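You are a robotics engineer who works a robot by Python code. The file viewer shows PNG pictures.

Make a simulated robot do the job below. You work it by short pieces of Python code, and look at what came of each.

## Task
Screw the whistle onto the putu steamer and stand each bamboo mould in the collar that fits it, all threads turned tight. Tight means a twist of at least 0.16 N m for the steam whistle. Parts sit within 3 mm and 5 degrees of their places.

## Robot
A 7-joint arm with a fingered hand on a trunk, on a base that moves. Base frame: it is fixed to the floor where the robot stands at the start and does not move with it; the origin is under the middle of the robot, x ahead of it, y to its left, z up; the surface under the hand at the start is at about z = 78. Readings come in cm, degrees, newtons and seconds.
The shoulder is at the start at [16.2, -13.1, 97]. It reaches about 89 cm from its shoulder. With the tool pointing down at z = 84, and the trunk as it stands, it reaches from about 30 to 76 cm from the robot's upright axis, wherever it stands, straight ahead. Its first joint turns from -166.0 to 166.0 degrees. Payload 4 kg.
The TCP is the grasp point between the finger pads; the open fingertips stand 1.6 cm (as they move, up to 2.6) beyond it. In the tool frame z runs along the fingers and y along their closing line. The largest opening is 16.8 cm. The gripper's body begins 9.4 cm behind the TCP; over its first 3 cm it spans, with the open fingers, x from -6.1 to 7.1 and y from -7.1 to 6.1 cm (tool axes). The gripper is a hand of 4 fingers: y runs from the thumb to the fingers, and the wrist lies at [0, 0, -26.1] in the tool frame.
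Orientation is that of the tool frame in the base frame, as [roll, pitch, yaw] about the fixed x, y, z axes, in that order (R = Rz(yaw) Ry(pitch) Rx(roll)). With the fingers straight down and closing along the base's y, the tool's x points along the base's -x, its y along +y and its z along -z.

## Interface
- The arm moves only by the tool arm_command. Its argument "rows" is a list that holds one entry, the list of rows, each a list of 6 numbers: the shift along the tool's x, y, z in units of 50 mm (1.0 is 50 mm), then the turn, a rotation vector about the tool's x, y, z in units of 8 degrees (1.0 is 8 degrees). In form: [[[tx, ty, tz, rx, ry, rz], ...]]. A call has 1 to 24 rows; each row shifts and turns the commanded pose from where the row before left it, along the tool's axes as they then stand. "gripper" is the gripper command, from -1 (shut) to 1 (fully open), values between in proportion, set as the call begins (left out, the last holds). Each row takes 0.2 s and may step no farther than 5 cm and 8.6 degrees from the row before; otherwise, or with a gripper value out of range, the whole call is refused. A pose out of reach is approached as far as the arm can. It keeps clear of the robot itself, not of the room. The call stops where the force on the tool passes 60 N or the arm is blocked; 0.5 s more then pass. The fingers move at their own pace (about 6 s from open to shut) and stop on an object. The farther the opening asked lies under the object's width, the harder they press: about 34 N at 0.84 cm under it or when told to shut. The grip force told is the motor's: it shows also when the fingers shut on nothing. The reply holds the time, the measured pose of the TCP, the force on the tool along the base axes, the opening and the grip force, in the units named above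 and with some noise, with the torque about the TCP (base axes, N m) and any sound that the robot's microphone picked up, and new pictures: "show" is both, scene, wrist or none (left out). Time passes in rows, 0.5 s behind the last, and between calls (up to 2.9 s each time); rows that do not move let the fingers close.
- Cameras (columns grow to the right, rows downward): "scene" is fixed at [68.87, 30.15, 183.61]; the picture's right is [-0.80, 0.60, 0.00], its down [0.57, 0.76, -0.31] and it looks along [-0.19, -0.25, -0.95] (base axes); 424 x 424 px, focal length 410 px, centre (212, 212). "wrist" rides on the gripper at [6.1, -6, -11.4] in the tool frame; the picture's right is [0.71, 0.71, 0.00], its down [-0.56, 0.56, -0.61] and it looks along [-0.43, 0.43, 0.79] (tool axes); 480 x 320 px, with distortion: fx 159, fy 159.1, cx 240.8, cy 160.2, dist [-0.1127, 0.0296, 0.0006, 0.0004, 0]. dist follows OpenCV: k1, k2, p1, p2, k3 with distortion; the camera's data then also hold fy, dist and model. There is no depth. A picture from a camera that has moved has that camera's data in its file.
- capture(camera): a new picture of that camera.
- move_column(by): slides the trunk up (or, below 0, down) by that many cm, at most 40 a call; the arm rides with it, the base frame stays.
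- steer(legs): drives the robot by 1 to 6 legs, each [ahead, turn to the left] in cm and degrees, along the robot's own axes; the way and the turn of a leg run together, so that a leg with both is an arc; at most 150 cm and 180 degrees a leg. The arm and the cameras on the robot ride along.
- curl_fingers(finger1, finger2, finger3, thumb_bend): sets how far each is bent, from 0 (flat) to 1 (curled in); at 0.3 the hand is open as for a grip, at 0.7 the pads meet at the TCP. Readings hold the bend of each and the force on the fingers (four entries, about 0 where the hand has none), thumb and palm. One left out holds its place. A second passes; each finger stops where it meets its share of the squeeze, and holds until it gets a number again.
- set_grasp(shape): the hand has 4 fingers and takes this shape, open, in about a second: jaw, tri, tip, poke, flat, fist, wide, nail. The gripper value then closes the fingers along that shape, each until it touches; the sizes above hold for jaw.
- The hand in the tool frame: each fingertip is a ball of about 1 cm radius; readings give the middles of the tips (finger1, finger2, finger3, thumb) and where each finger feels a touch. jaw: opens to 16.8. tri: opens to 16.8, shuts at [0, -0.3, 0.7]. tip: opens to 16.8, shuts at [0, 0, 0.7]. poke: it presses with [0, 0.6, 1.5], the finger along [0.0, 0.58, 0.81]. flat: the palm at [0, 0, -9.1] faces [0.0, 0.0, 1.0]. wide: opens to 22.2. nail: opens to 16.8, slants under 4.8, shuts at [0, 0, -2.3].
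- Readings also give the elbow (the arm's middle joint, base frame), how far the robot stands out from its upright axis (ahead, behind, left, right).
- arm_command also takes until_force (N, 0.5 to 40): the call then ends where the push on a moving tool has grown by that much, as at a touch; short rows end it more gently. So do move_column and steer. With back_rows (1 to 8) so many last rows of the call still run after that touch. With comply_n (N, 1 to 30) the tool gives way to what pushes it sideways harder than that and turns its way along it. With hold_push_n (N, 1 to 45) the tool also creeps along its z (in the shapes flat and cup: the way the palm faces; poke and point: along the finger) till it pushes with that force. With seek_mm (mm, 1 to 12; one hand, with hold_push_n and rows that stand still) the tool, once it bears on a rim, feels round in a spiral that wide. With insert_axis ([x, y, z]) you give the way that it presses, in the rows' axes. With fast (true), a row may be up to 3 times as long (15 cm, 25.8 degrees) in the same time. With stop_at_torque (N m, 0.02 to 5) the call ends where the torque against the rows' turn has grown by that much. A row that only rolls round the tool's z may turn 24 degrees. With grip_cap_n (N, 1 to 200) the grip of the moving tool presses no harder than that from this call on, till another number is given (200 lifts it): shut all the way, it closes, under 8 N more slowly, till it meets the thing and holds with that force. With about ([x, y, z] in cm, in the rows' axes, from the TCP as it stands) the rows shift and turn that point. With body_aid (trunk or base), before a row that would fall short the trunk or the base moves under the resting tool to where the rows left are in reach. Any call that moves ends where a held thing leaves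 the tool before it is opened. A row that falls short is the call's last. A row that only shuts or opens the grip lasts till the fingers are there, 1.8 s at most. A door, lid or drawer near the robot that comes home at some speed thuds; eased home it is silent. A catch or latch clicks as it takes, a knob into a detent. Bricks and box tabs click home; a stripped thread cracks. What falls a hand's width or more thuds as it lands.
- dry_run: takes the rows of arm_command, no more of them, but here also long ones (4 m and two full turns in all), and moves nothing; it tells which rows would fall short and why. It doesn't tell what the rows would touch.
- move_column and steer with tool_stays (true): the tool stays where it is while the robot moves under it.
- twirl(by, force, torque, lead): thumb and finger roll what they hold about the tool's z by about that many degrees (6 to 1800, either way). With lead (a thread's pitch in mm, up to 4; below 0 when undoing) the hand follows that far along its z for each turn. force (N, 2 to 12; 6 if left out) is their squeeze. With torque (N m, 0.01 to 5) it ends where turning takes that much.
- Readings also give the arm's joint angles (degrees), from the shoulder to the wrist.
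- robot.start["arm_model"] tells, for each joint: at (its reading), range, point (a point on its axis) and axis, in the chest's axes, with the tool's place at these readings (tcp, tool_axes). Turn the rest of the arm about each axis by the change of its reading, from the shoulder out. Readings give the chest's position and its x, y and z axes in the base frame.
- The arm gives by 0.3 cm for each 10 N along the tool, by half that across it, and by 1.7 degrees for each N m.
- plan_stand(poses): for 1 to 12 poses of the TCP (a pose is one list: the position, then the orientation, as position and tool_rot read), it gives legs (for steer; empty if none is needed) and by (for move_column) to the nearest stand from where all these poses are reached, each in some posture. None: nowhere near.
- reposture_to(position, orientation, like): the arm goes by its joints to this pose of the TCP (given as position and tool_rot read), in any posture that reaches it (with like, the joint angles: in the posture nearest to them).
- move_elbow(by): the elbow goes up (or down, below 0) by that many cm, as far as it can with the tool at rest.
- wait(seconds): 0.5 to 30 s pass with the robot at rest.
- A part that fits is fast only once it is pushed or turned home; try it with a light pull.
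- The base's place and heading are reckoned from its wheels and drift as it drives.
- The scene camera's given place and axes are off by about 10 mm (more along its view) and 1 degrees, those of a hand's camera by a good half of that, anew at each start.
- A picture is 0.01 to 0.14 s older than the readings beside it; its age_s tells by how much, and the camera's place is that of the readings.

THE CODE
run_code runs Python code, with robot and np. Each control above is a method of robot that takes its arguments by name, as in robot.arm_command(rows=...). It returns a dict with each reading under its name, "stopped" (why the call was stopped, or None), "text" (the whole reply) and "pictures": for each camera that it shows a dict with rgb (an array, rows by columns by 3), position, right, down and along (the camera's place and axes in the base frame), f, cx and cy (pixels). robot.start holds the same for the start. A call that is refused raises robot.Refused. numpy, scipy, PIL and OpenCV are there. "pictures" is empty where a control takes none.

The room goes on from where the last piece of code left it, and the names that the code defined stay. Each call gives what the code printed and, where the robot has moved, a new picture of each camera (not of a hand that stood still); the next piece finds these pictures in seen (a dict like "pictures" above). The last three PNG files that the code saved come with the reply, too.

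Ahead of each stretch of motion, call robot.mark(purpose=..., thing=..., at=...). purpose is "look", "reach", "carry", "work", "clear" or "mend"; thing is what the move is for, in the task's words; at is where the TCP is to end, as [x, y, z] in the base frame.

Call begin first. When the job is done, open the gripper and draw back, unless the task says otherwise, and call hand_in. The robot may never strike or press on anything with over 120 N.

Request:
begin()

```text
The code runs in /workdir/runs/start0.
time: 0.0
position: [46.79, -20.5, 110.18]
tool_rot: [-180.0, 0.0, 180.0]
ft_force: [0.0, 0.4, 0.5]
moment: [0.01, 0.03, 0.01]
opening: 16.78
gripper_force: 0.2
shape: jaw
bend: [0.3, 0.3, 0.3, 0.3]
finger forces: [0.0, 0.0, 0.1, 0.0, 0.0, 0.1]
fingertips: [[9.33, 0.01, 0.65], [0.06, 9.31, 0.65], [-9.27, 0.02, 0.69], [0.06, -9.3, 0.79]]
joint angles: [52.1, -38.6, -1.3, 88.3, -0.7, 92.9, -102.9]
elbow: [19.11, -13.6, 131.15]
trunk travel left (down, up): [-53.4, 5.6]
robot x, y, heading: [-0.15, -0.18, 0.1]
stands out: [57.2, 25.5, 26.7, 30.9]
chest position: [-0.03, -0.02, 104.96]
chest axes: [[1.0, 0.0, 0.0], [0.0, 1.0, 0.0], [0.0, 0.0, 1.0]]
at 0 s; pictures: scene, wrist
```

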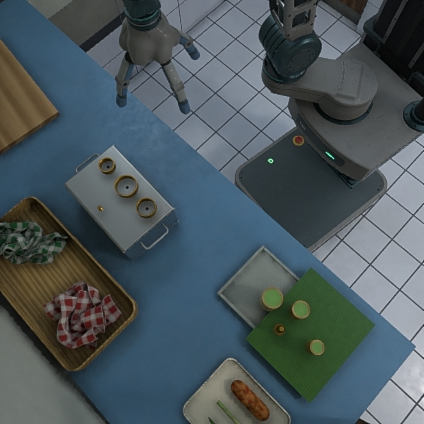

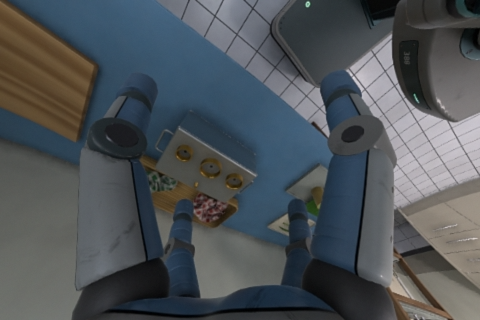

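```python
from PIL import Image
import cv2, json
s=robot.start
print({k:v for k,v in s.items() if k not in('pictures','text')})
for k,p in s['pictures'].items():
    print(k,{a:b for a,b in p.items() if a!='rgb'})
def crop(img,x0,y0,x1,y1,sc,name):
    im=Image.fromarray(np.asarray(img).astype(np.uint8)[y0:y1,x0:x1]).resize(((x1-x0)*sc,(y1-y0)*sc),Image.BICUBIC); im.save(name)
sc=s['pictures']['scene']['rgb']
crop(sc,55,135,195,275,7,'a.png')
crop(sc,210,235,380,405,6,'b.png')
crop(s['pictures']['wrist']['rgb'],130,90,340,240,5,'c.png')
```

```text
{'stopped': None, 'time': 0.0, 'position': [46.79, -20.5, 110.18], 'tool_rot': [-180.0, 0.0, 180.0], 'ft_force': [0.0, 0.4, 0.5], 'moment': [0.01, 0.03, 0.01], 'opening': 16.78, 'gripper_force': 0.2, 'shape': 'jaw', 'bend': [0.3, 0.3, 0.3, 0.3], 'finger forces': [0.0, 0.0, 0.1, 0.0, 0.0, 0.1], 'fingertips': [[9.33, 0.01, 0.65], [0.06, 9.31, 0.65], [-9.27, 0.02, 0.69], [0.06, -9.3, 0.79]], 'joint angles': [52.1, -38.6, -1.3, 88.3, -0.7, 92.9, -102.9], 'elbow': [19.11, -13.6, 131.15], 'trunk travel left (down, up)': [-53.4, 5.6], 'robot x, y, heading': [-0.15, -0.18, 0.1], 'stands out': [57.2, 25.5, 26.7, 30.9], 'chest position': [-0.03, -0.02, 104.96], 'chest axes': [[1.0, 0.0, 0.0], [0.0, 1.0, 0.0], [0.0, 0.0, 1.0]], 'arm_model': {'at': [52.15, -38.56, -1.29, 88.34, -0.69, 92.94, -102.9], 'range': [[-164.0, 164.0], [-135.0, 135.0], [-84.0, 118.0], [2.0, 147.0], [-84.0, 84.0], [-115.0, 115.0], [-172.0, 172.0]], 'point': [[6.0, 0.0, -15.97], [16.18, -13.1, -7.97], [16.18, -13.1, 0.01], [19.1, -13.81, 26.31], [39.46, -18.73, 30.99], [46.75, -20.4, 31.37], [46.75, -20.4, 24.37]], 'axis': [[0.0, 0.0, -1.0], [0.0, 0.0, -1.0], [0.235, 0.972, 0.0], [0.235, 0.972, 0.0], [0.05, -0.0121, -0.9987], [0.2232, 0.9748, -0.0007], [0.0, -0.0007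, -1.0]], 'slides': [False, False, False, False, False, False, False], 'tcp': [46.75, -20.42, 5.29], 'tool_axes': [[-1.0, 0.0, 0.0], [0.0, 1.0, -0.0007], [0.0, -0.0007, -1.0]]}}
scene {'position': array([ 68.87,  30.15, 183.61]), 'right': array([-0.797,  0.604,  0.   ]), 'down': array([ 0.5735,  0.7567, -0.3139]), 'along': array([-0.1896, -0.2502, -0.9495]), 'f': 409.5, 'cx': 212.0, 'cy': 212.0, 'age_s': 0.057}
wrist {'position': array([ 40.86, -26.48, 121.68]), 'right': array([-7.070e-01,  7.072e-01, -5.000e-04]), 'down': array([0.5587, 0.559 , 0.6128]), 'along': array([ 0.4336,  0.4328, -0.7903]), 'f': 159.0, 'cx': 240.8, 'cy': 160.2, 'fy': 159.1, 'dist': array([-0.1127,  0.0296,  0.0006,  0.0004,  0.    ]), 'model': 'radial', 'age_s': 0.036}
at 0 s; pictures: a.png, b.png, c.png
```

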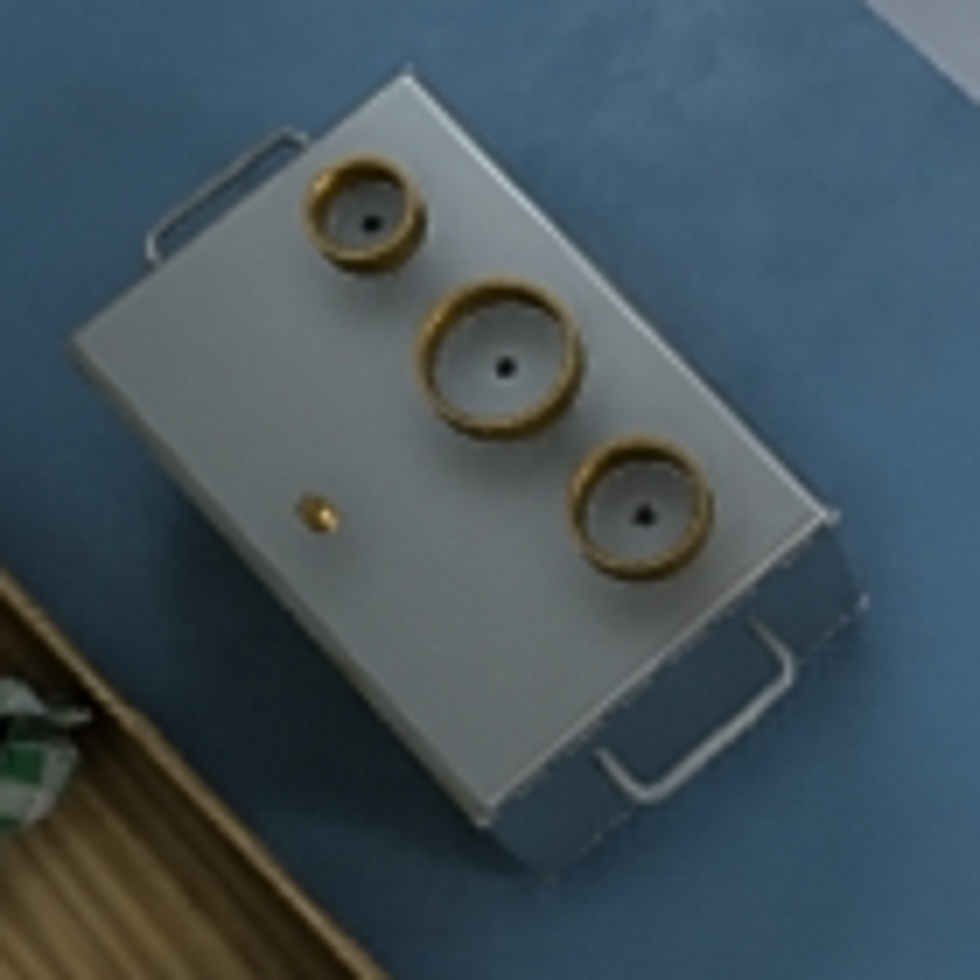

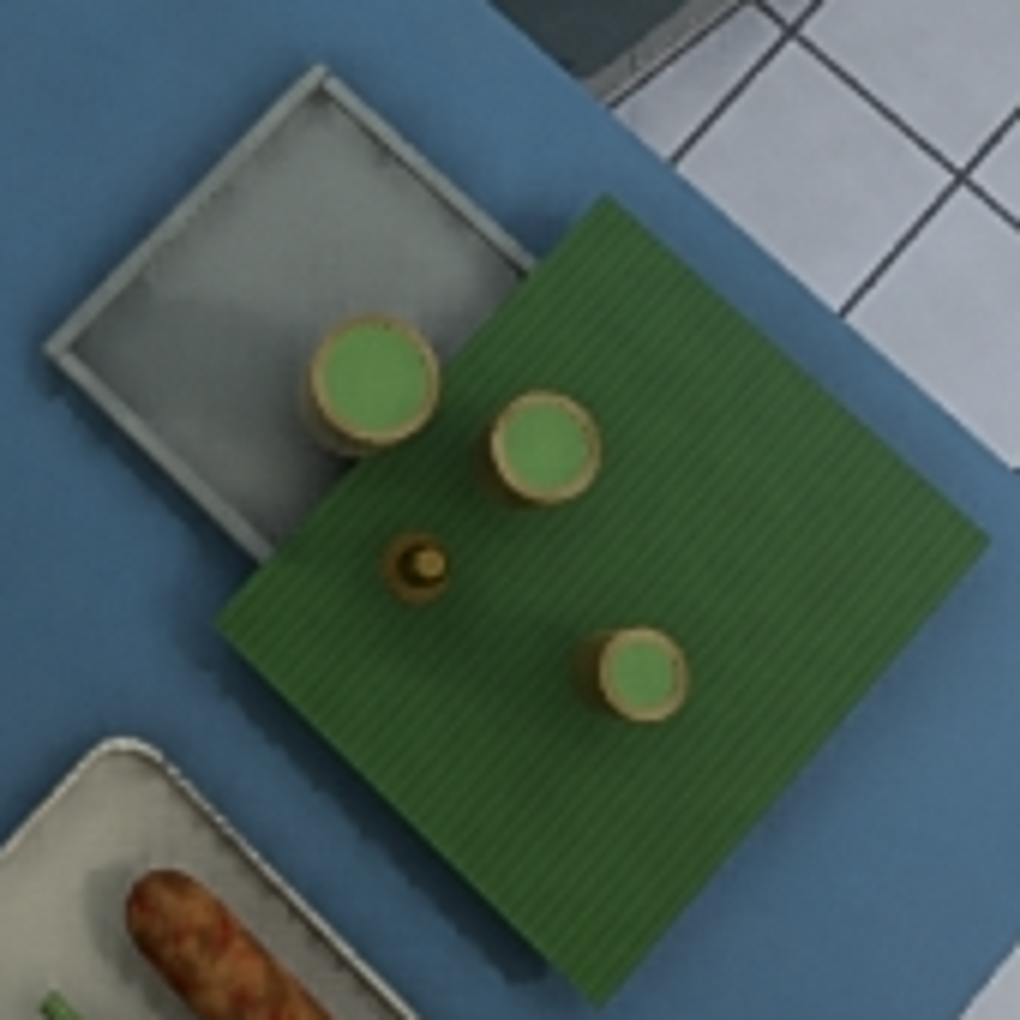

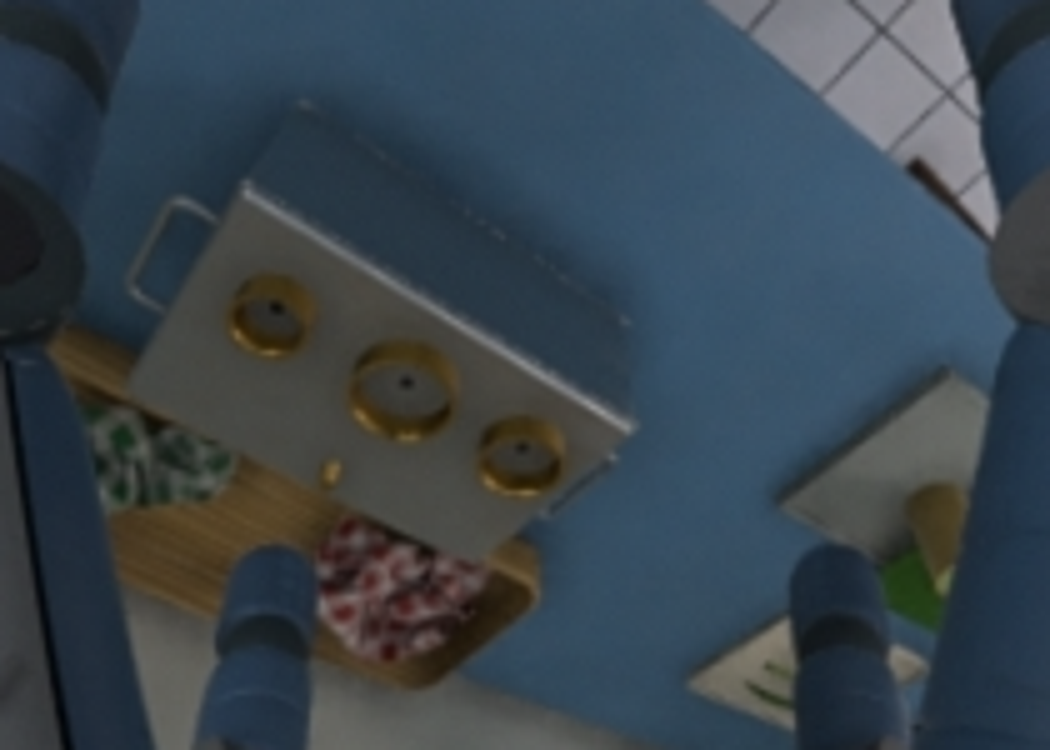

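```python
from scipy.spatial.transform import Rotation as Rot
from scipy.optimize import least_squares
def cap(cam,n=6):
    ims=[];ps=[]
    for i in range(n):
        r=robot.capture(camera=cam); p=r['pictures'][cam]; ims.append(p['rgb'].astype(float)); ps.append(p)
    q=dict(p); q['rgb']=np.mean(ims,0)
    for k in('position','right','down','along'): q[k]=np.mean([np.array(a[k],float) for a in ps],0)
    return q
def ray(p,u,v):
    if 'dist' in p:
        K=np.array([[p['f'],0,p['cx']],[0,p['fy'],p['cy']],[0,0,1]])
        x,y=cv2.undistortPointsIter(np.array([[[u,v]]],float),K,np.array(p['dist']),None,None,(3,100,1e-9))[0,0]
    else: x,y=(u-p['cx'])/p['f'],(v-p['cy'])/p['f']
    d=x*np.array(p['right'])+y*np.array(p['down'])+np.array(p['along'])
    return np.array(p['position'],float),d/np.linalg.norm(d)
def proj(p,P):
    P=np.atleast_2d(P)-p['position']; z=P@p['along']; x=P@p['right']/z; y=P@p['down']/z
    if 'dist' in p:
        k1,k2,p1,p2,k3=p['dist']; r2=x*x+y*y; g=1+k1*r2+k2*r2*r2
        x,y=x*g+2*p1*x*y+p2*(r2+2*x*x), y*g+p1*(r2+2*y*y)+2*p2*x*y
    return np.c_[p['cx']+p['f']*x,p['cy']+p.get('fy',p['f'])*y]
def onz(p,u,v,z):
    o,d=ray(p,u,v); return o+d*(z-o[2])/d[2]
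def tri(rs):
    A=np.zeros((3,3));b=np.zeros(3)
    for o,d in rs:
        M=np.eye(3)-np.outer(d,d);A+=M;b+=M@o
    P=np.linalg.solve(A,b); return P,[float(np.linalg.norm(np.cross(P-o,d))) for o,d in rs]
np.set_printoptions(precision=2,suppress=True)
r=robot.capture(camera='scene'); print(r.keys(), r['text'])
S0=cap('scene',8);W0=cap('wrist',8)
A=lambda x,y:(55+x/7-.5,135+y/7-.5); B=lambda x,y:(210+x/6-.5,235+y/6-.5); C=lambda x,y:(130+x/5-.5,90+y/5-.5)
for n,a,c in [('hs',(372,223),(276,307)),('hl',(505,368),(407,382)),('hm',(644,516),(522,448)),('stub',(312,509),(329,482)),('c1',(408,72),(247,184)),('c2',(834,516),(634,427)),('c3',(72,343),(128,388)),('c4',(484,822),(484,562)),('b2',(866,601),(628,322))]:
    print(n,*tri([ray(S0,*A(*a)),ray(W0,*C(*c))]))
for n,a,c in [('t1',(320,65),(947,369)),('t2',(45,349),(780,502))]:
    print(n,*tri([ray(S0,*B(*a)),ray(W0,*C(*c))]))
for n,b in [('L',(375,380)),('M',(545,447)),('S',(644,675)),('W',(428,563)),('Wb',(417,568))]:
    print(n,onz(S0,*B(*b),78),onz(S0,*B(*b),86))
crop(S0['rgb'].clip(0,255)*1.4,250,275,340,365,11,'b.png')
crop((S0['rgb']*1.3).clip(0,255),0,0,424,424,2,'a.png')
```

```text
dict_keys(['stopped', 'text', 'taken', 'pictures']) taken
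hs [ 64.36 -20.34  90.82] [1.0306750210872406, 1.030675021087228]
hl [ 63.75 -12.93  90.5 ] [1.0563755166849644, 1.0563755166849371]
hm [63.06 -5.46 90.33] [1.1008278716501354, 1.1008278716501305]
stub [ 71.75 -12.05  91.61] [0.9361617636653492, 0.9361617636653533]
c1 [ 60.04 -24.78  90.52] [1.0155685272049613, 1.0155685272049437]
c2 [57.96 -1.7  89.63] [1.2356080694947003, 1.2356080694947014]
c3 [ 75.08 -23.17  90.24] [0.9592640623282229, 0.9592640623282326]
c4 [73.11  0.18 89.6 ] [0.7671202589344724, 0.7671202589344807]
b2 [57.71 -1.44 79.71] [1.2215261776692756, 1.221526177669278]
t1 [44.39 17.64 79.45] [1.3734353037412936, 1.3734353037412943]
t2 [60.95 20.05 79.7 ] [1.0624088197744548, 1.0624088197744568]
L [49.5  29.83 78.  ] [50.97 29.85 86.  ]
M [45.59 36.27 78.  ] [47.36 35.81 86.  ]
S [48.35 45.58 78.  ] [49.91 44.42 86.  ]
W [52.54 36.89 78.  ] [53.77 36.38 86.  ]
Wb [53.03 36.77 78.  ] [54.23 36.27 86.  ]
at 0 s; pictures: b.png, a.png
```

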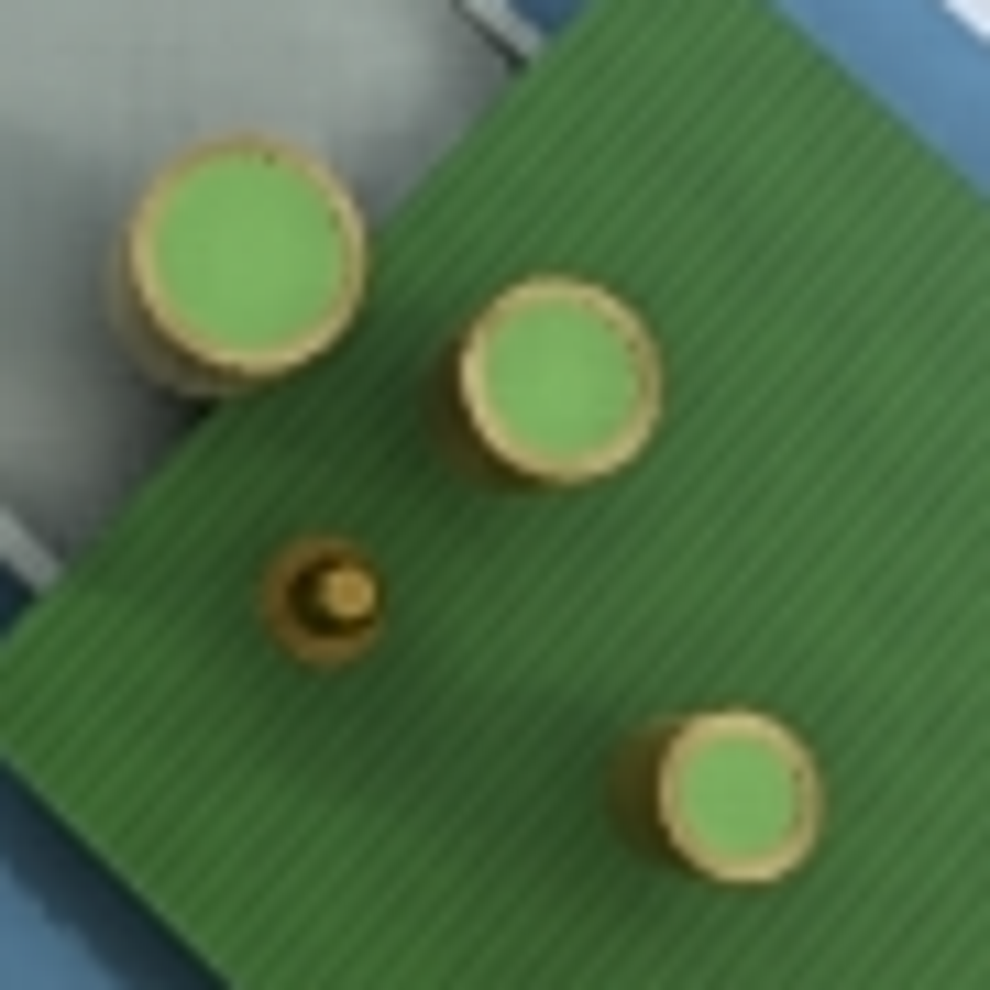

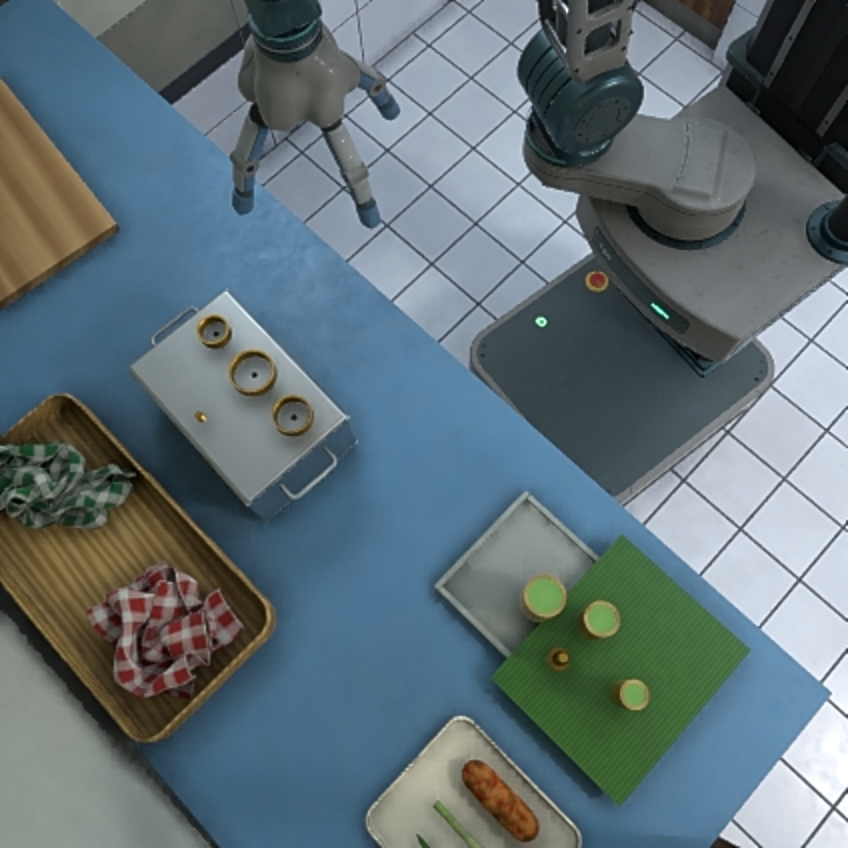

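```python
def Rdown(yaw): # yaw: turn about base z from the start orientation
    return Rot.from_euler('z',yaw,degrees=True)*Rot.from_euler('xyz',[-180,0,180],degrees=True)
def eul(R): return [float(a) for a in R.as_euler('xyz',degrees=True)]
def mkrows(p0,R0,pts):
    rows=[];p=np.array(p0,float);R=R0
    for q,Q in pts:
        q=np.array(q,float)
        rows.append([float(a) for a in np.r_[R.inv().apply(q-p)/5,np.degrees((R.inv()*Q).as_rotvec())/8]])
        p,R=q,Q
    return rows
for P in ([[72,-12,96]],[[72,-12,101]],[[72,-12,106]],[[53.5,36.6,83],[53.5,36.6,102],[50,44.5,86],[64.4,-20.3,105]]):
    print(P,robot.plan_stand(poses=[list(p)+eul(Rdown(30)) for p in P])['text'])
p0=np.array(s['position']);R0=Rdown(0)
print(robot.dry_run(rows=[mkrows(p0,R0,[([53.5,36.6,100],Rdown(50)),([53.5,36.6,83],Rdown(50)),([53.5,36.6,100],Rdown(50)),([72,-12,102],Rdown(0)),([72,-12,95],Rdown(0))])])['text'])
crop((W0['rgb']*1.5).clip(0,255),0,0,480,320,3,'a.png')
crop((S0['rgb']*1.5).clip(0,255),100,0,220,130,8,'b.png')
tips=np.array(s['fingertips']);T=p0+R0.apply(tips)
print(proj(S0,T),proj(W0,T))
```

```text
[[72, -12, 96]] legs: [[15.0, 0.0]]
by: 0.0
[[72, -12, 101]] legs: [[15.0, 0.0]]
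by: 0.0
[[72, -12, 106]] legs: [[22.5, 0.0]]
by: 0.0
[[53.5, 36.6, 83], [53.5, 36.6, 102], [50, 44.5, 86], [64.4, -20.3, 105]] legs: [[0.0, 33.7], [27.04, 0.0], [0.0, -33.7]]
by: 0.0
every row is in reach
fingertips at the last pose, as now bent (base frame): [[62.7, -11.9, 94.4], [72.0, -2.6, 94.4], [81.3, -11.9, 94.4], [72.0, -21.2, 94.4]]
[[186.44  59.74]
 [176.67 112.01]
 [114.4  104.72]
 [127.22  53.24]] [[333.07  77.  ]
 [296.26 196.66]
 [186.95 196.52]
 [151.56  76.21]]
at 0 s; pictures: scene, wrist, a.png, b.png
```

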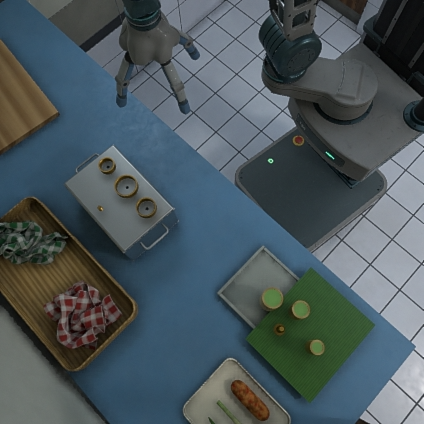

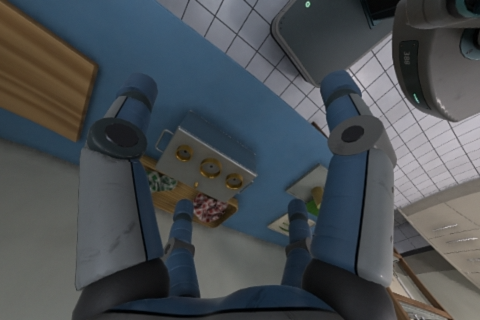

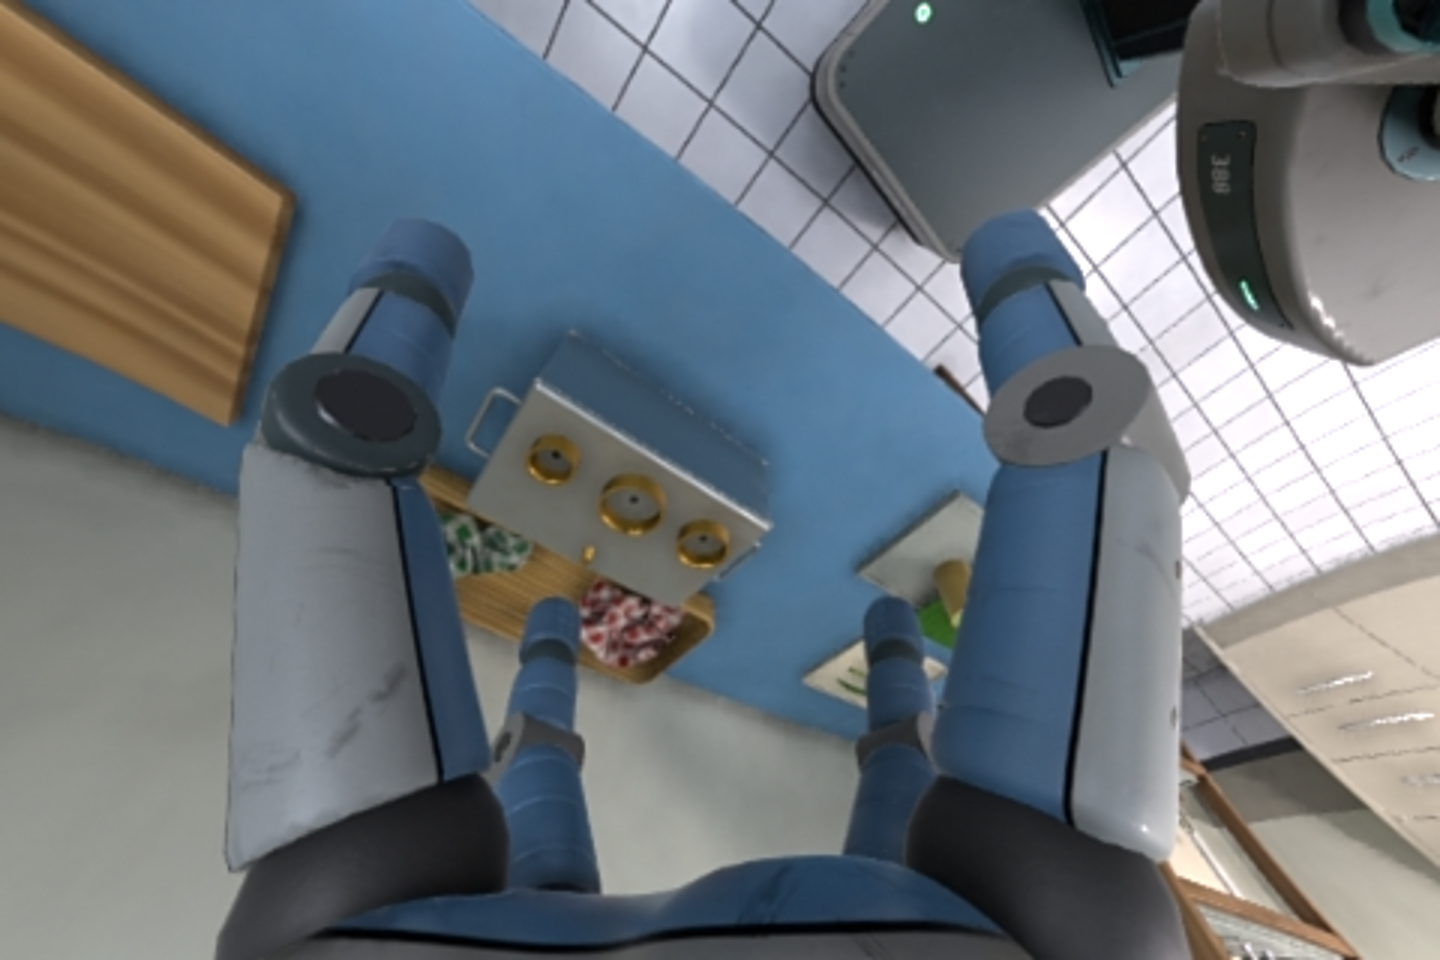

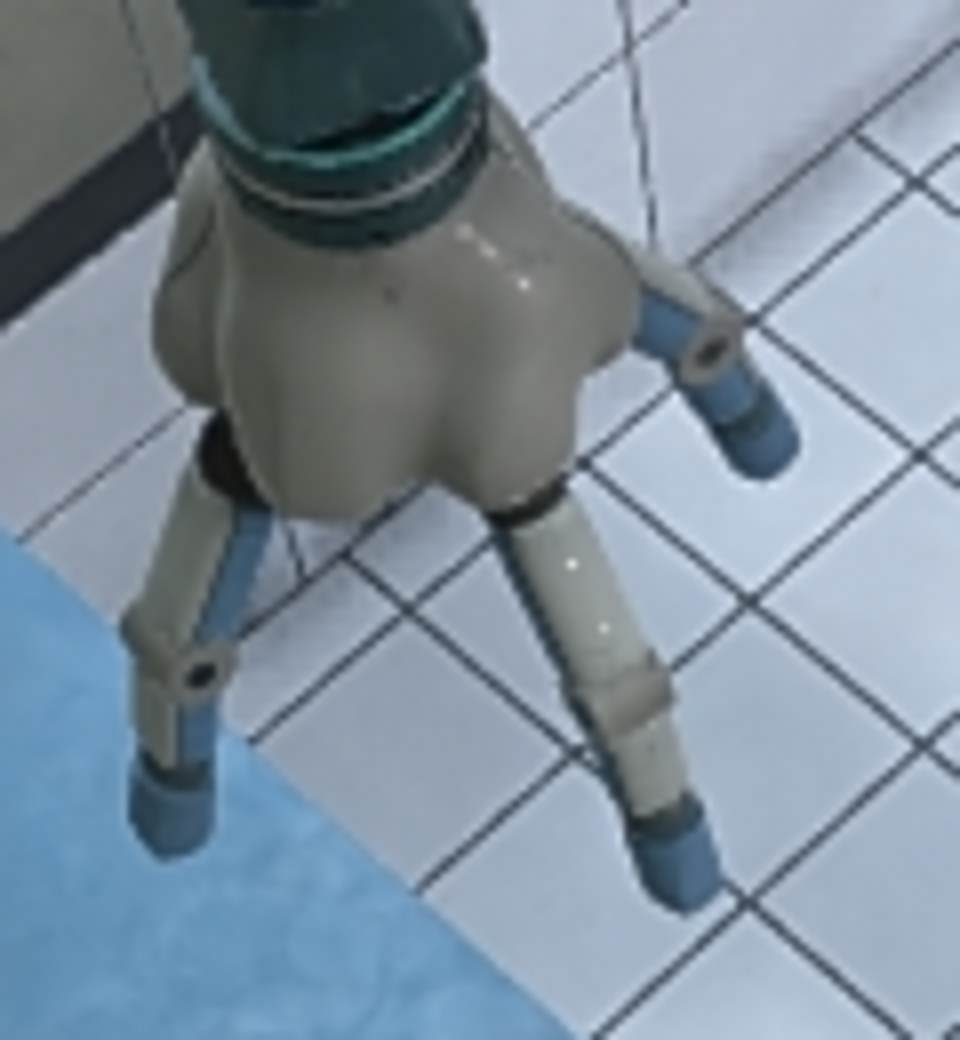

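```python
cur={'p':np.array(s['position'],float),'R':Rdown(0),'r':s}
LOG=[]
def upd(r):
    cur['r']=r;cur['p']=np.array(r['position'],float);cur['R']=Rot.from_euler('xyz',r['tool_rot'],degrees=True);LOG.append(r)
def brief(r,keys=('time','position','tool_rot','ft_force','moment','opening','gripper_force','stopped')):
    print({k:r.get(k) for k in keys})
def path(p0,R0,p1,R1,step=4.0,rstep=7.0,nmin=2):
    p0=np.array(p0,float);p1=np.array(p1,float);rv=(R0.inv()*R1).as_rotvec()
    m=max(np.linalg.norm(p1-p0)/step,np.degrees(np.linalg.norm(rv))/rstep)
    n=max(nmin,int(np.ceil(m+1)))
    w=np.ones(n); 
    if n>2: w[0]=w[-1]=.5
    t=np.cumsum(w)/w.sum()
    return [(p0+(p1-p0)*a,R0*Rot.from_rotvec(rv*a)) for a in t]
def go(p,R,step=4.0,rstep=7.0,**kw):
    pts=path(cur['p'],cur['R'],p,R,step,rstep)
    r=robot.arm_command(rows=[mkrows(cur['p'],cur['R'],pts)],**kw);upd(r);brief(r);return r
gv=lambda o: float(o/16.8*2-1)
V=[dict(W=W0,S=S0,r=s)]
def look(n=6):
    v=dict(W=cap('wrist',n),S=cap('scene',n),r=cur['r']);V.append(v);return v
def show(p,box,sc,name,g=1.4):
    crop((p['rgb']*g).clip(0,255),*box,sc,name)
robot.mark(purpose='reach',thing='steam whistle',at=[53.5,36.6,84])
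r=robot.set_grasp(shape='tip');upd(r);print(r['text'])
r=go([51,16,104],Rdown(30));print(r['text'])
v=look();show(v['W'],(0,0,480,320),3,'a.png')
```

```text
time: 0.9
position: [46.79, -20.51, 110.18]
tool_rot: [-180.0, 0.0, 180.0]
ft_force: [-0.1, 0.0, 0.7]
moment: [0.0, 0.0, 0.0]
opening: 16.78
gripper_force: 0.1
shape: tip
bend: [0.08, 0.3, 0.08, 0.3]
finger forces: [0.0, 0.0, 0.1, 0.0, 0.0, 0.0]
fingertips: [[12.0, 0.0, -0.93], [0.06, 9.31, 0.65], [-11.95, 0.04, -0.93], [0.06, -9.3, 0.79]]
joint angles: [52.1, -38.6, -1.3, 88.3, -0.7, 92.9, -102.9]
elbow: [19.11, -13.6, 131.15]
trunk travel left (down, up): [-53.4, 5.6]
robot x, y, heading: [-0.15, -0.18, 0.1]
stands out: [60.1, 25.5, 26.7, 30.9]
chest position: [-0.03, -0.02, 104.96]
chest axes: [[1.0, 0.0, 0.0], [0.0, 1.0, 0.0], [0.0, 0.0, 1.0]]
{'time': 3.6, 'position': [51.15, 16.04, 103.87], 'tool_rot': [-179.7, 0.0, -150.2], 'ft_force': [-0.4, 0.2, 0.5], 'moment': [0.04, -0.05, 0.03], 'opening': 16.78, 'gripper_force': 0.0, 'stopped': None}
time: 3.6
position: [51.15, 16.04, 103.87]
tool_rot: [-179.7, 0.0, -150.2]
ft_force: [-0.4, 0.2, 0.5]
moment: [0.04, -0.05, 0.03]
opening: 16.78
gripper_force: 0.0
shape: tip
bend: [0.05, 0.3, 0.05, 0.3]
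finger forces: [0.0, 0.0, 0.1, 0.0, 0.0, 0.1]
fingertips: [[12.41, 0.01, -1.18], [0.06, 9.31, 0.65], [-12.37, -0.03, -1.21], [0.06, -9.3, 0.79]]
joint angles: [16.6, -52.6, 7.4, 90.8, 1.8, 81.8, -85.6]
elbow: [27.45, -0.56, 130.7]
joints allow a turn about the tool's z of: [270.0, -90.0]
trunk travel left (down, up): [-53.4, 5.6]
robot x, y, heading: [-0.15, -0.18, 0.1]
stands out: [63.4, 25.5, 26.7, 26.7]
chest position: [-0.03, -0.02, 104.96]
chest axes: [[1.0, 0.0, 0.0], [0.0, 1.0, 0.0], [0.0, 0.0, 1.0]]
at 4 s; pictures: scene, wrist, a.png
```

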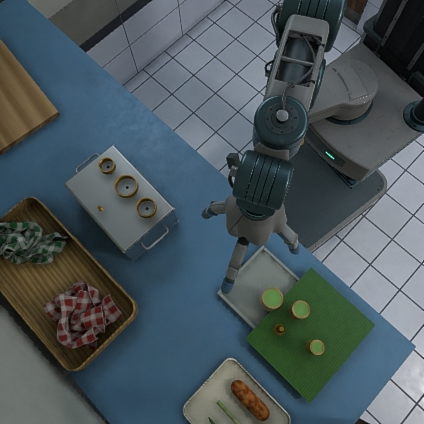

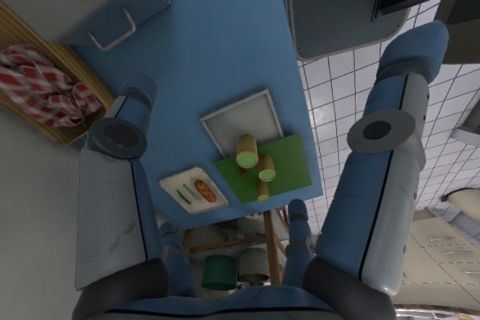

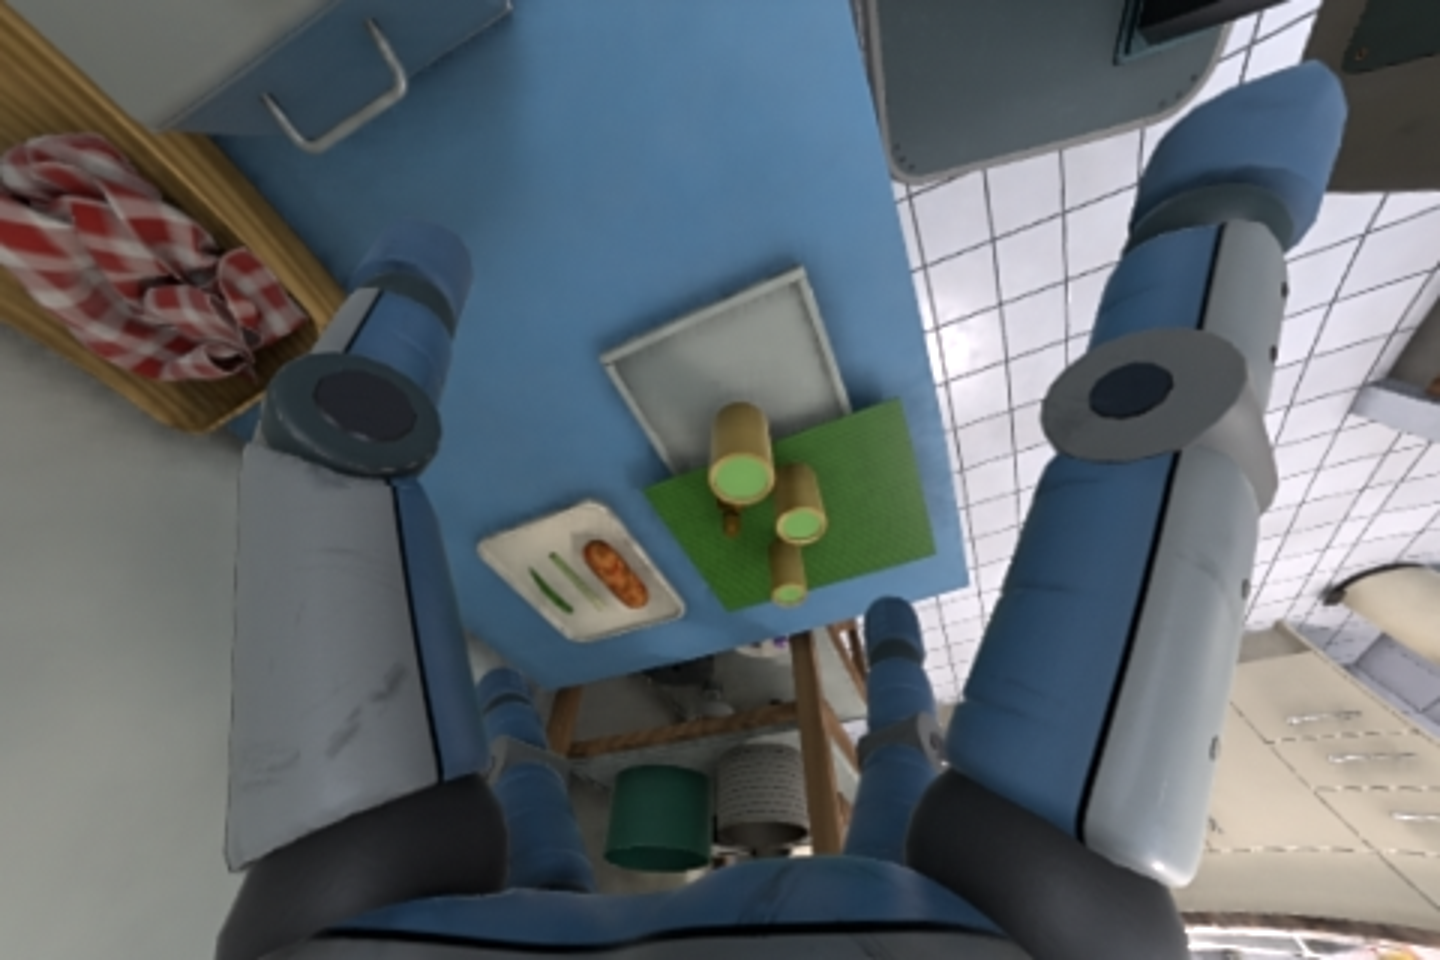

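```python
show(V[1]['W'],(190,80,330,220),7,'a.png',1.5)
show(V[1]['S'],(190,185,310,305),8,'b.png',1.5)
show(V[1]['W'],(40,0,180,70),8,'c.png',1.7)
print({a:b for a,b in V[1]['W'].items() if a!='rgb'})
```

```text
{'position': array([ 48.78,   7.72, 115.4 ]), 'right': array([-0.96,  0.26, -0.  ]), 'down': array([0.21, 0.76, 0.61]), 'along': array([ 0.16,  0.59, -0.79]), 'f': 159.0, 'cx': 240.8, 'cy': 160.2, 'fy': 159.1, 'dist': array([-0.11,  0.03,  0.  ,  0.  ,  0.  ]), 'model': 'radial', 'age_s': 0.04}
at 4 s; pictures: a.png, b.png, c.png
```

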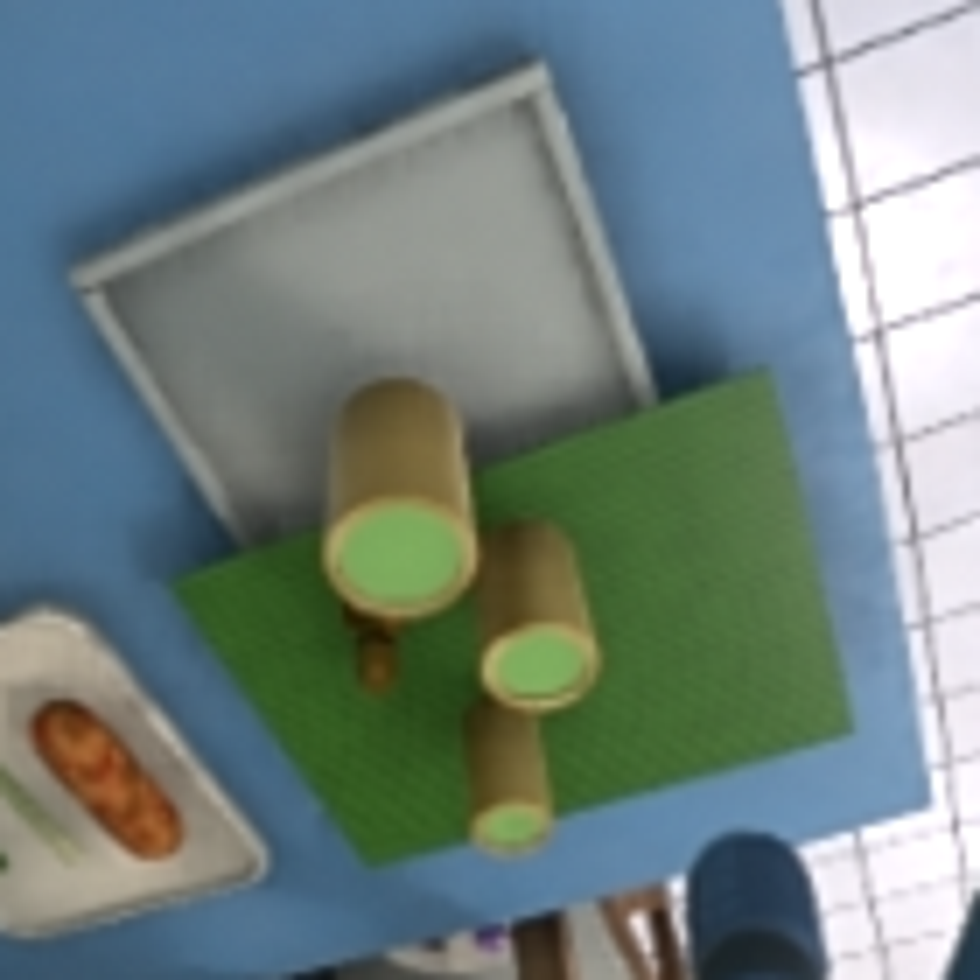

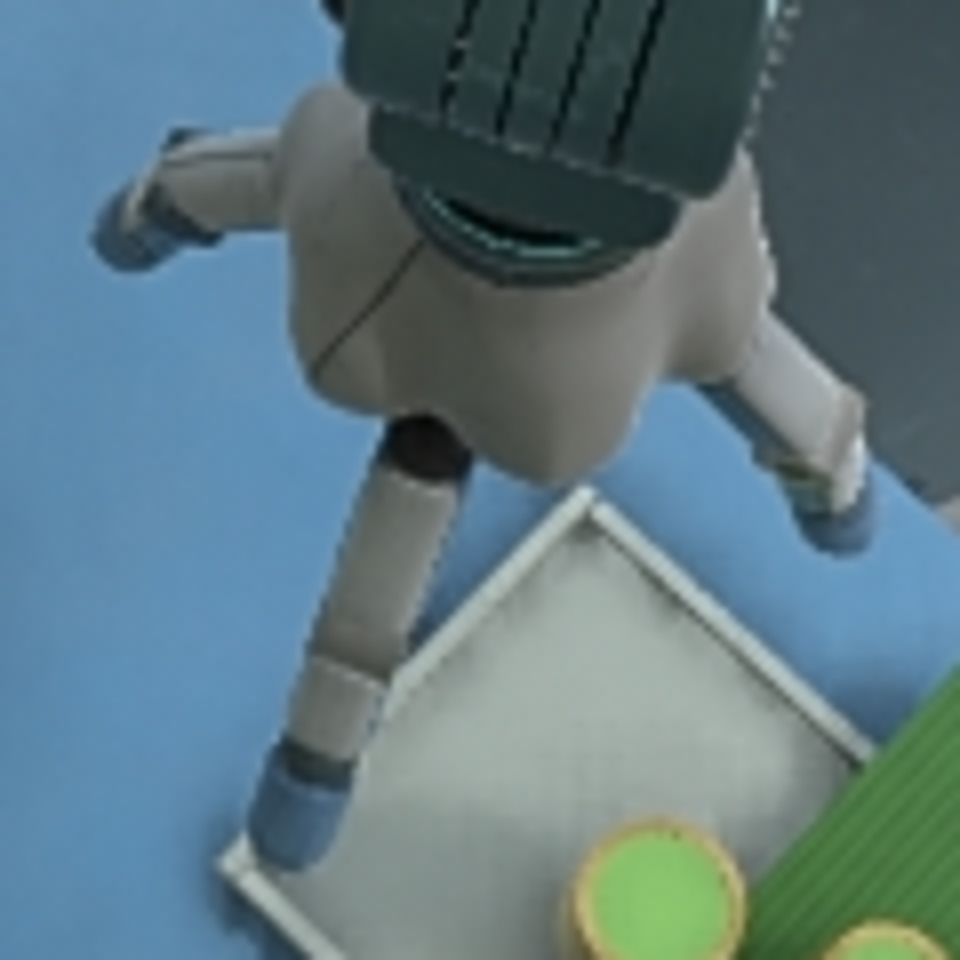

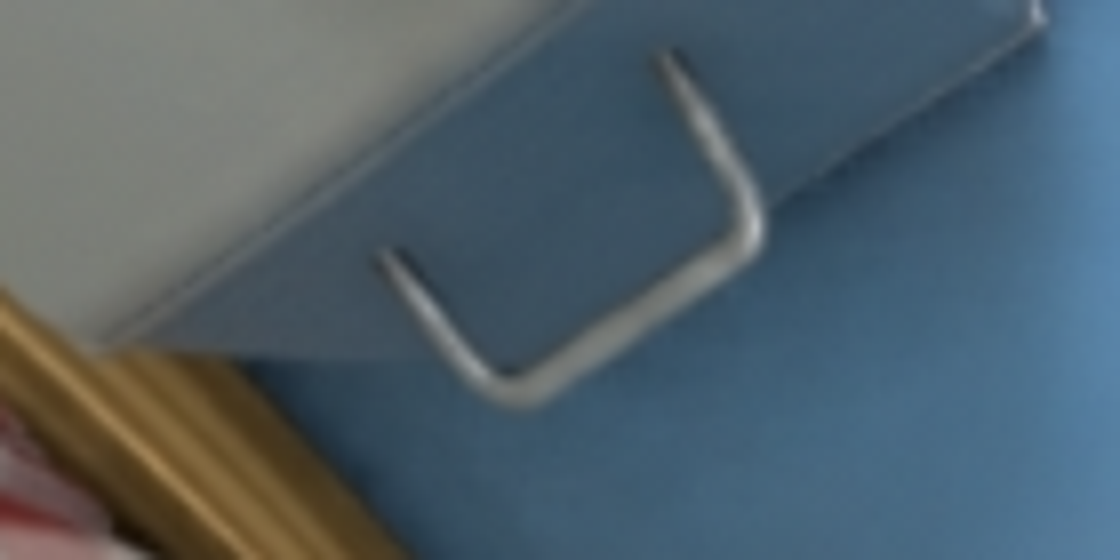

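```python
def adj(p,d):
    M=np.c_[p['right'],p['down'],p['along']];U,_,Vt=np.linalg.svd(M);M=U@Vt
    q=dict(p);q['position']=np.array(p['position'])+M@d[:3]
    M=M@Rot.from_rotvec(np.radians(d[3:6])).as_matrix()
    q['right'],q['down'],q['along']=M.T;return q
cv=lambda x0,y0,sc:(lambda x,y:(x0+x/sc,y0+y/sc))
OBS=[] # (cam 'S' or view index, name, uv, sigma)
def add(cam,f,d,sg=.4):
    for n,xy in d.items(): OBS.append((cam,n,np.array(f(*xy)),sg))
add('S',cv(55,135,7),dict(hs=(372,223),hl=(505,368),hm=(644,516)),.2)
add(0,cv(130,90,5),dict(hs=(276,307),hl=(407,382),hm=(522,448)),.2)
add('S',cv(55,135,7),dict(c1=(408,70),c2=(836,516),c3=(70,343),c4=(484,824),b2=(866,601)),.5)
add(0,cv(130,90,5),dict(c1=(246,182),c2=(636,427),c3=(128,388),c4=(484,562),b2=(628,322)),.6)
add('S',cv(210,235,6),dict(t1=(320,64),t2=(44,349),g1=(607,194),g2=(990,540),g3=(600,1008),g4=(215,626)))
add('S',cv(250,275,11),dict(L=(248,256),M=(561,379),Sm=(741,797),Wt=(349,591)),.25)
add(0,cv(130,90,5),dict(t1=(947,369),t2=(780,502)),.8)
add(1,cv(190,80,7),dict(t1=(545,68),t2=(70,281),g1=(770,368),g2=(855,731),g3=(368,868),g4=(172,580),Wt=(377,680)),.5)
add(1,cv(190,80,7),dict(L=(401,555),M=(541,666),Sm=(512,827)),.3)
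add(1,cv(40,0,8),dict(b2=(1042,20),c4=(95,350)),.7)
add('S',cv(0,0,2),dict(tc=(830,692)),.7);add(1,cv(190,80,7),dict(tc=(931,803)),.6)
KN=[] # known points in the scene picture
def tipw(r,i): return np.array(r['position'])+Rot.from_euler('xyz',r['tool_rot'],degrees=True).apply(r['fingertips'][i])
f=cv(100,0,8)
for i,xy in [(0,(763,443)),(1,(683,873)),(2,(171,818))]: KN.append(('S',tipw(V[0]['r'],i),np.array(f(*xy)),.7))
f=cv(190,185,8)
for i,xy in [(0,(134,232)),(1,(835,515)),(2,(293,828))]: print(proj(S0,tipw(V[1]['r'],i)),f(*xy))
print(proj(S0,tipw(V[1]['r'],3)))
```

```text
[[262.42 178.22]] (206.75, 214.0)
[[282.73 250.97]] (294.375, 249.375)
[[215.87 288.82]] (226.625, 288.5)
[[197.76 216.43]]
at 4 s; pictures: none, as the robot has not moved
```

```python
for i,xy in [(3,(134,232)),(1,(835,515)),(2,(293,828))]: KN.append(('S',tipw(V[1]['r'],i),np.array(f(*xy)),.7))
SAME=[['hs','hl','hm','c1','c2','c3','c4'],['t1','t2'],['g1','g2','g3','g4'],['tc','b2']]
CAL={'s':np.zeros(6),'w':np.zeros(6),'v':{}}
def camof(c,cal=None):
    cal=cal or CAL
    return adj(S0,cal['s']) if c=='S' else adj(V[c]['W'],cal['w']+cal['v'].get(c,0))
PTS={}
def BA(verbose=True,extra=None):
    names=sorted({o[1] for o in OBS});vs=sorted({o[0] for o in OBS if o[0]!='S'})
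    P0=[tri([ray(camof(o[0]),*o[2]) for o in OBS if o[1]==n])[0] for n in names]
    def unp(x): return dict(s=x[:6],w=x[6:12],v={c:x[12+6*i:18+6*i] for i,c in enumerate(vs)}),dict(zip(names,x[12+6*len(vs):].reshape(-1,3)))
    def res(x):
        cal,P=unp(x);cams={c:camof(c,cal) for c in ['S']+list(range(len(V)))}
        R=[(proj(cams[c],P[n])[0]-uv)/sg for c,n,uv,sg in OBS]
        R+=[(proj(cams[c],X)[0]-uv)/sg for c,X,uv,sg in KN]
        R+=[cal['s']/np.array([.8,.8,1.3,.8,.8,.8]),cal['w']/np.array([.45,.45,.6,.5,.5,.5])]
        R+=[cal['v'][c]/np.array([.04]*3+[.06]*3) for c in vs]
        for g in SAME:
            z=np.array([P[n][2] for n in g if n in P]);R.append((z-z.mean())/.08)
        if extra: R.append(extra(cal,P,cams))
        return np.concatenate(R)
    o=least_squares(res,np.r_[np.zeros(12+6*len(vs)),np.ravel(P0)],loss='soft_l1',f_scale=2)
    cal,P=unp(o.x);CAL.update(cal);PTS.update(P)
    sd=np.sqrt(np.diag(np.linalg.inv(o.jac.T@o.jac)));cs,Ps=unp(sd)
    print('cost',o.cost,'n',len(o.fun)-len(o.x),'\nscene',cal['s'],cs['s'],'\nwrist',cal['w'],cs['w'])
    if verbose:
        for n in names: print(n,P[n],Ps[n])
        rr=o.fun[:2*(len(OBS)+len(KN))].reshape(-1,2)
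        for ob,e in zip(OBS+KN,rr):
            if np.linalg.norm(e)>2: print('  big',ob[0],ob[1],e*ob[3])
BA()
```

```text
cost 26.771394147948996 n 54 
scene [-0.19  0.31  1.4  -0.05 -1.22  0.22] [0.48 0.52 0.28 0.35 0.33 0.15] 
wrist [ 0.03 -0.71  0.34  0.12 -0.09  0.27] [0.18 0.3  0.18 0.27 0.26 0.22]
L [53.07 28.56 86.44] [0.14 0.16 0.37]
M [49.56 34.37 86.62] [0.14 0.18 0.37]
Sm [52.06 42.74 86.59] [0.15 0.22 0.37]
Wt [55.53 35.06 84.97] [0.15 0.19 0.4 ]
b2 [58.67 -2.08 78.69] [0.2  0.19 0.39]
c1 [ 61.1  -25.61  89.04] [0.2  0.22 0.29]
c2 [58.73 -2.09 89.04] [0.17 0.18 0.29]
c3 [ 76.47 -23.83  89.04] [0.23 0.25 0.29]
c4 [74.09 -0.29 89.  ] [0.21 0.21 0.29]
g1 [39.61 28.43 80.51] [0.2  0.2  0.42]
g2 [36.69 47.97 80.52] [0.22 0.29 0.42]
g3 [60.24 51.49 80.52] [0.2  0.31 0.42]
g4 [63.18 32.01 80.47] [0.19 0.21 0.42]
hl [ 64.82 -13.45  89.16] [0.16 0.17 0.28]
hm [64.02 -5.92 89.2 ] [0.15 0.16 0.29]
hs [ 65.58 -21.03  89.16] [0.17 0.19 0.28]
t1 [45.37 16.82 79.53] [0.18 0.17 0.42]
t2 [62.01 19.32 79.55] [0.19 0.18 0.42]
tc [31.93 57.41 78.65] [0.26 0.37 0.4 ]
  big S c4 [ 0.86 -0.62]
  big 0 c4 [-0.97  1.02]
at 4 s; pictures: none, as the robot has not moved
```

```python
robot.mark(purpose='reach',thing='steam whistle',at=[55.5,35.1,82])
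r=go([56,30.5,94],Rdown(40),gripper=gv(12));print(r['fingertips'])
v=look();show(v['W'],(0,0,480,320),3,'a.png')
c=camof(2);u=proj(c,[55.5,35.06,83])[0].astype(int);print(u)
show(v['W'],(u[0]-30,u[1]-30,u[0]+30,u[1]+30),16,'b.png',2.0)
```

```text
{'time': 5.4, 'position': [55.59, 30.62, 94.17], 'tool_rot': [179.8, 0.1, -139.9], 'ft_force': [-0.3, -0.1, -0.4], 'moment': [-0.01, 0.03, 0.02], 'opening': 11.81, 'gripper_force': 0.0, 'stopped': None}
[[12.44, -0.01, -1.25], [-0.05, 6.9, 0.67], [-12.41, 0.0, -1.38], [-0.01, -6.91, 0.59]]
[243 142]
at 5 s; pictures: scene, wrist, a.png, b.png
```

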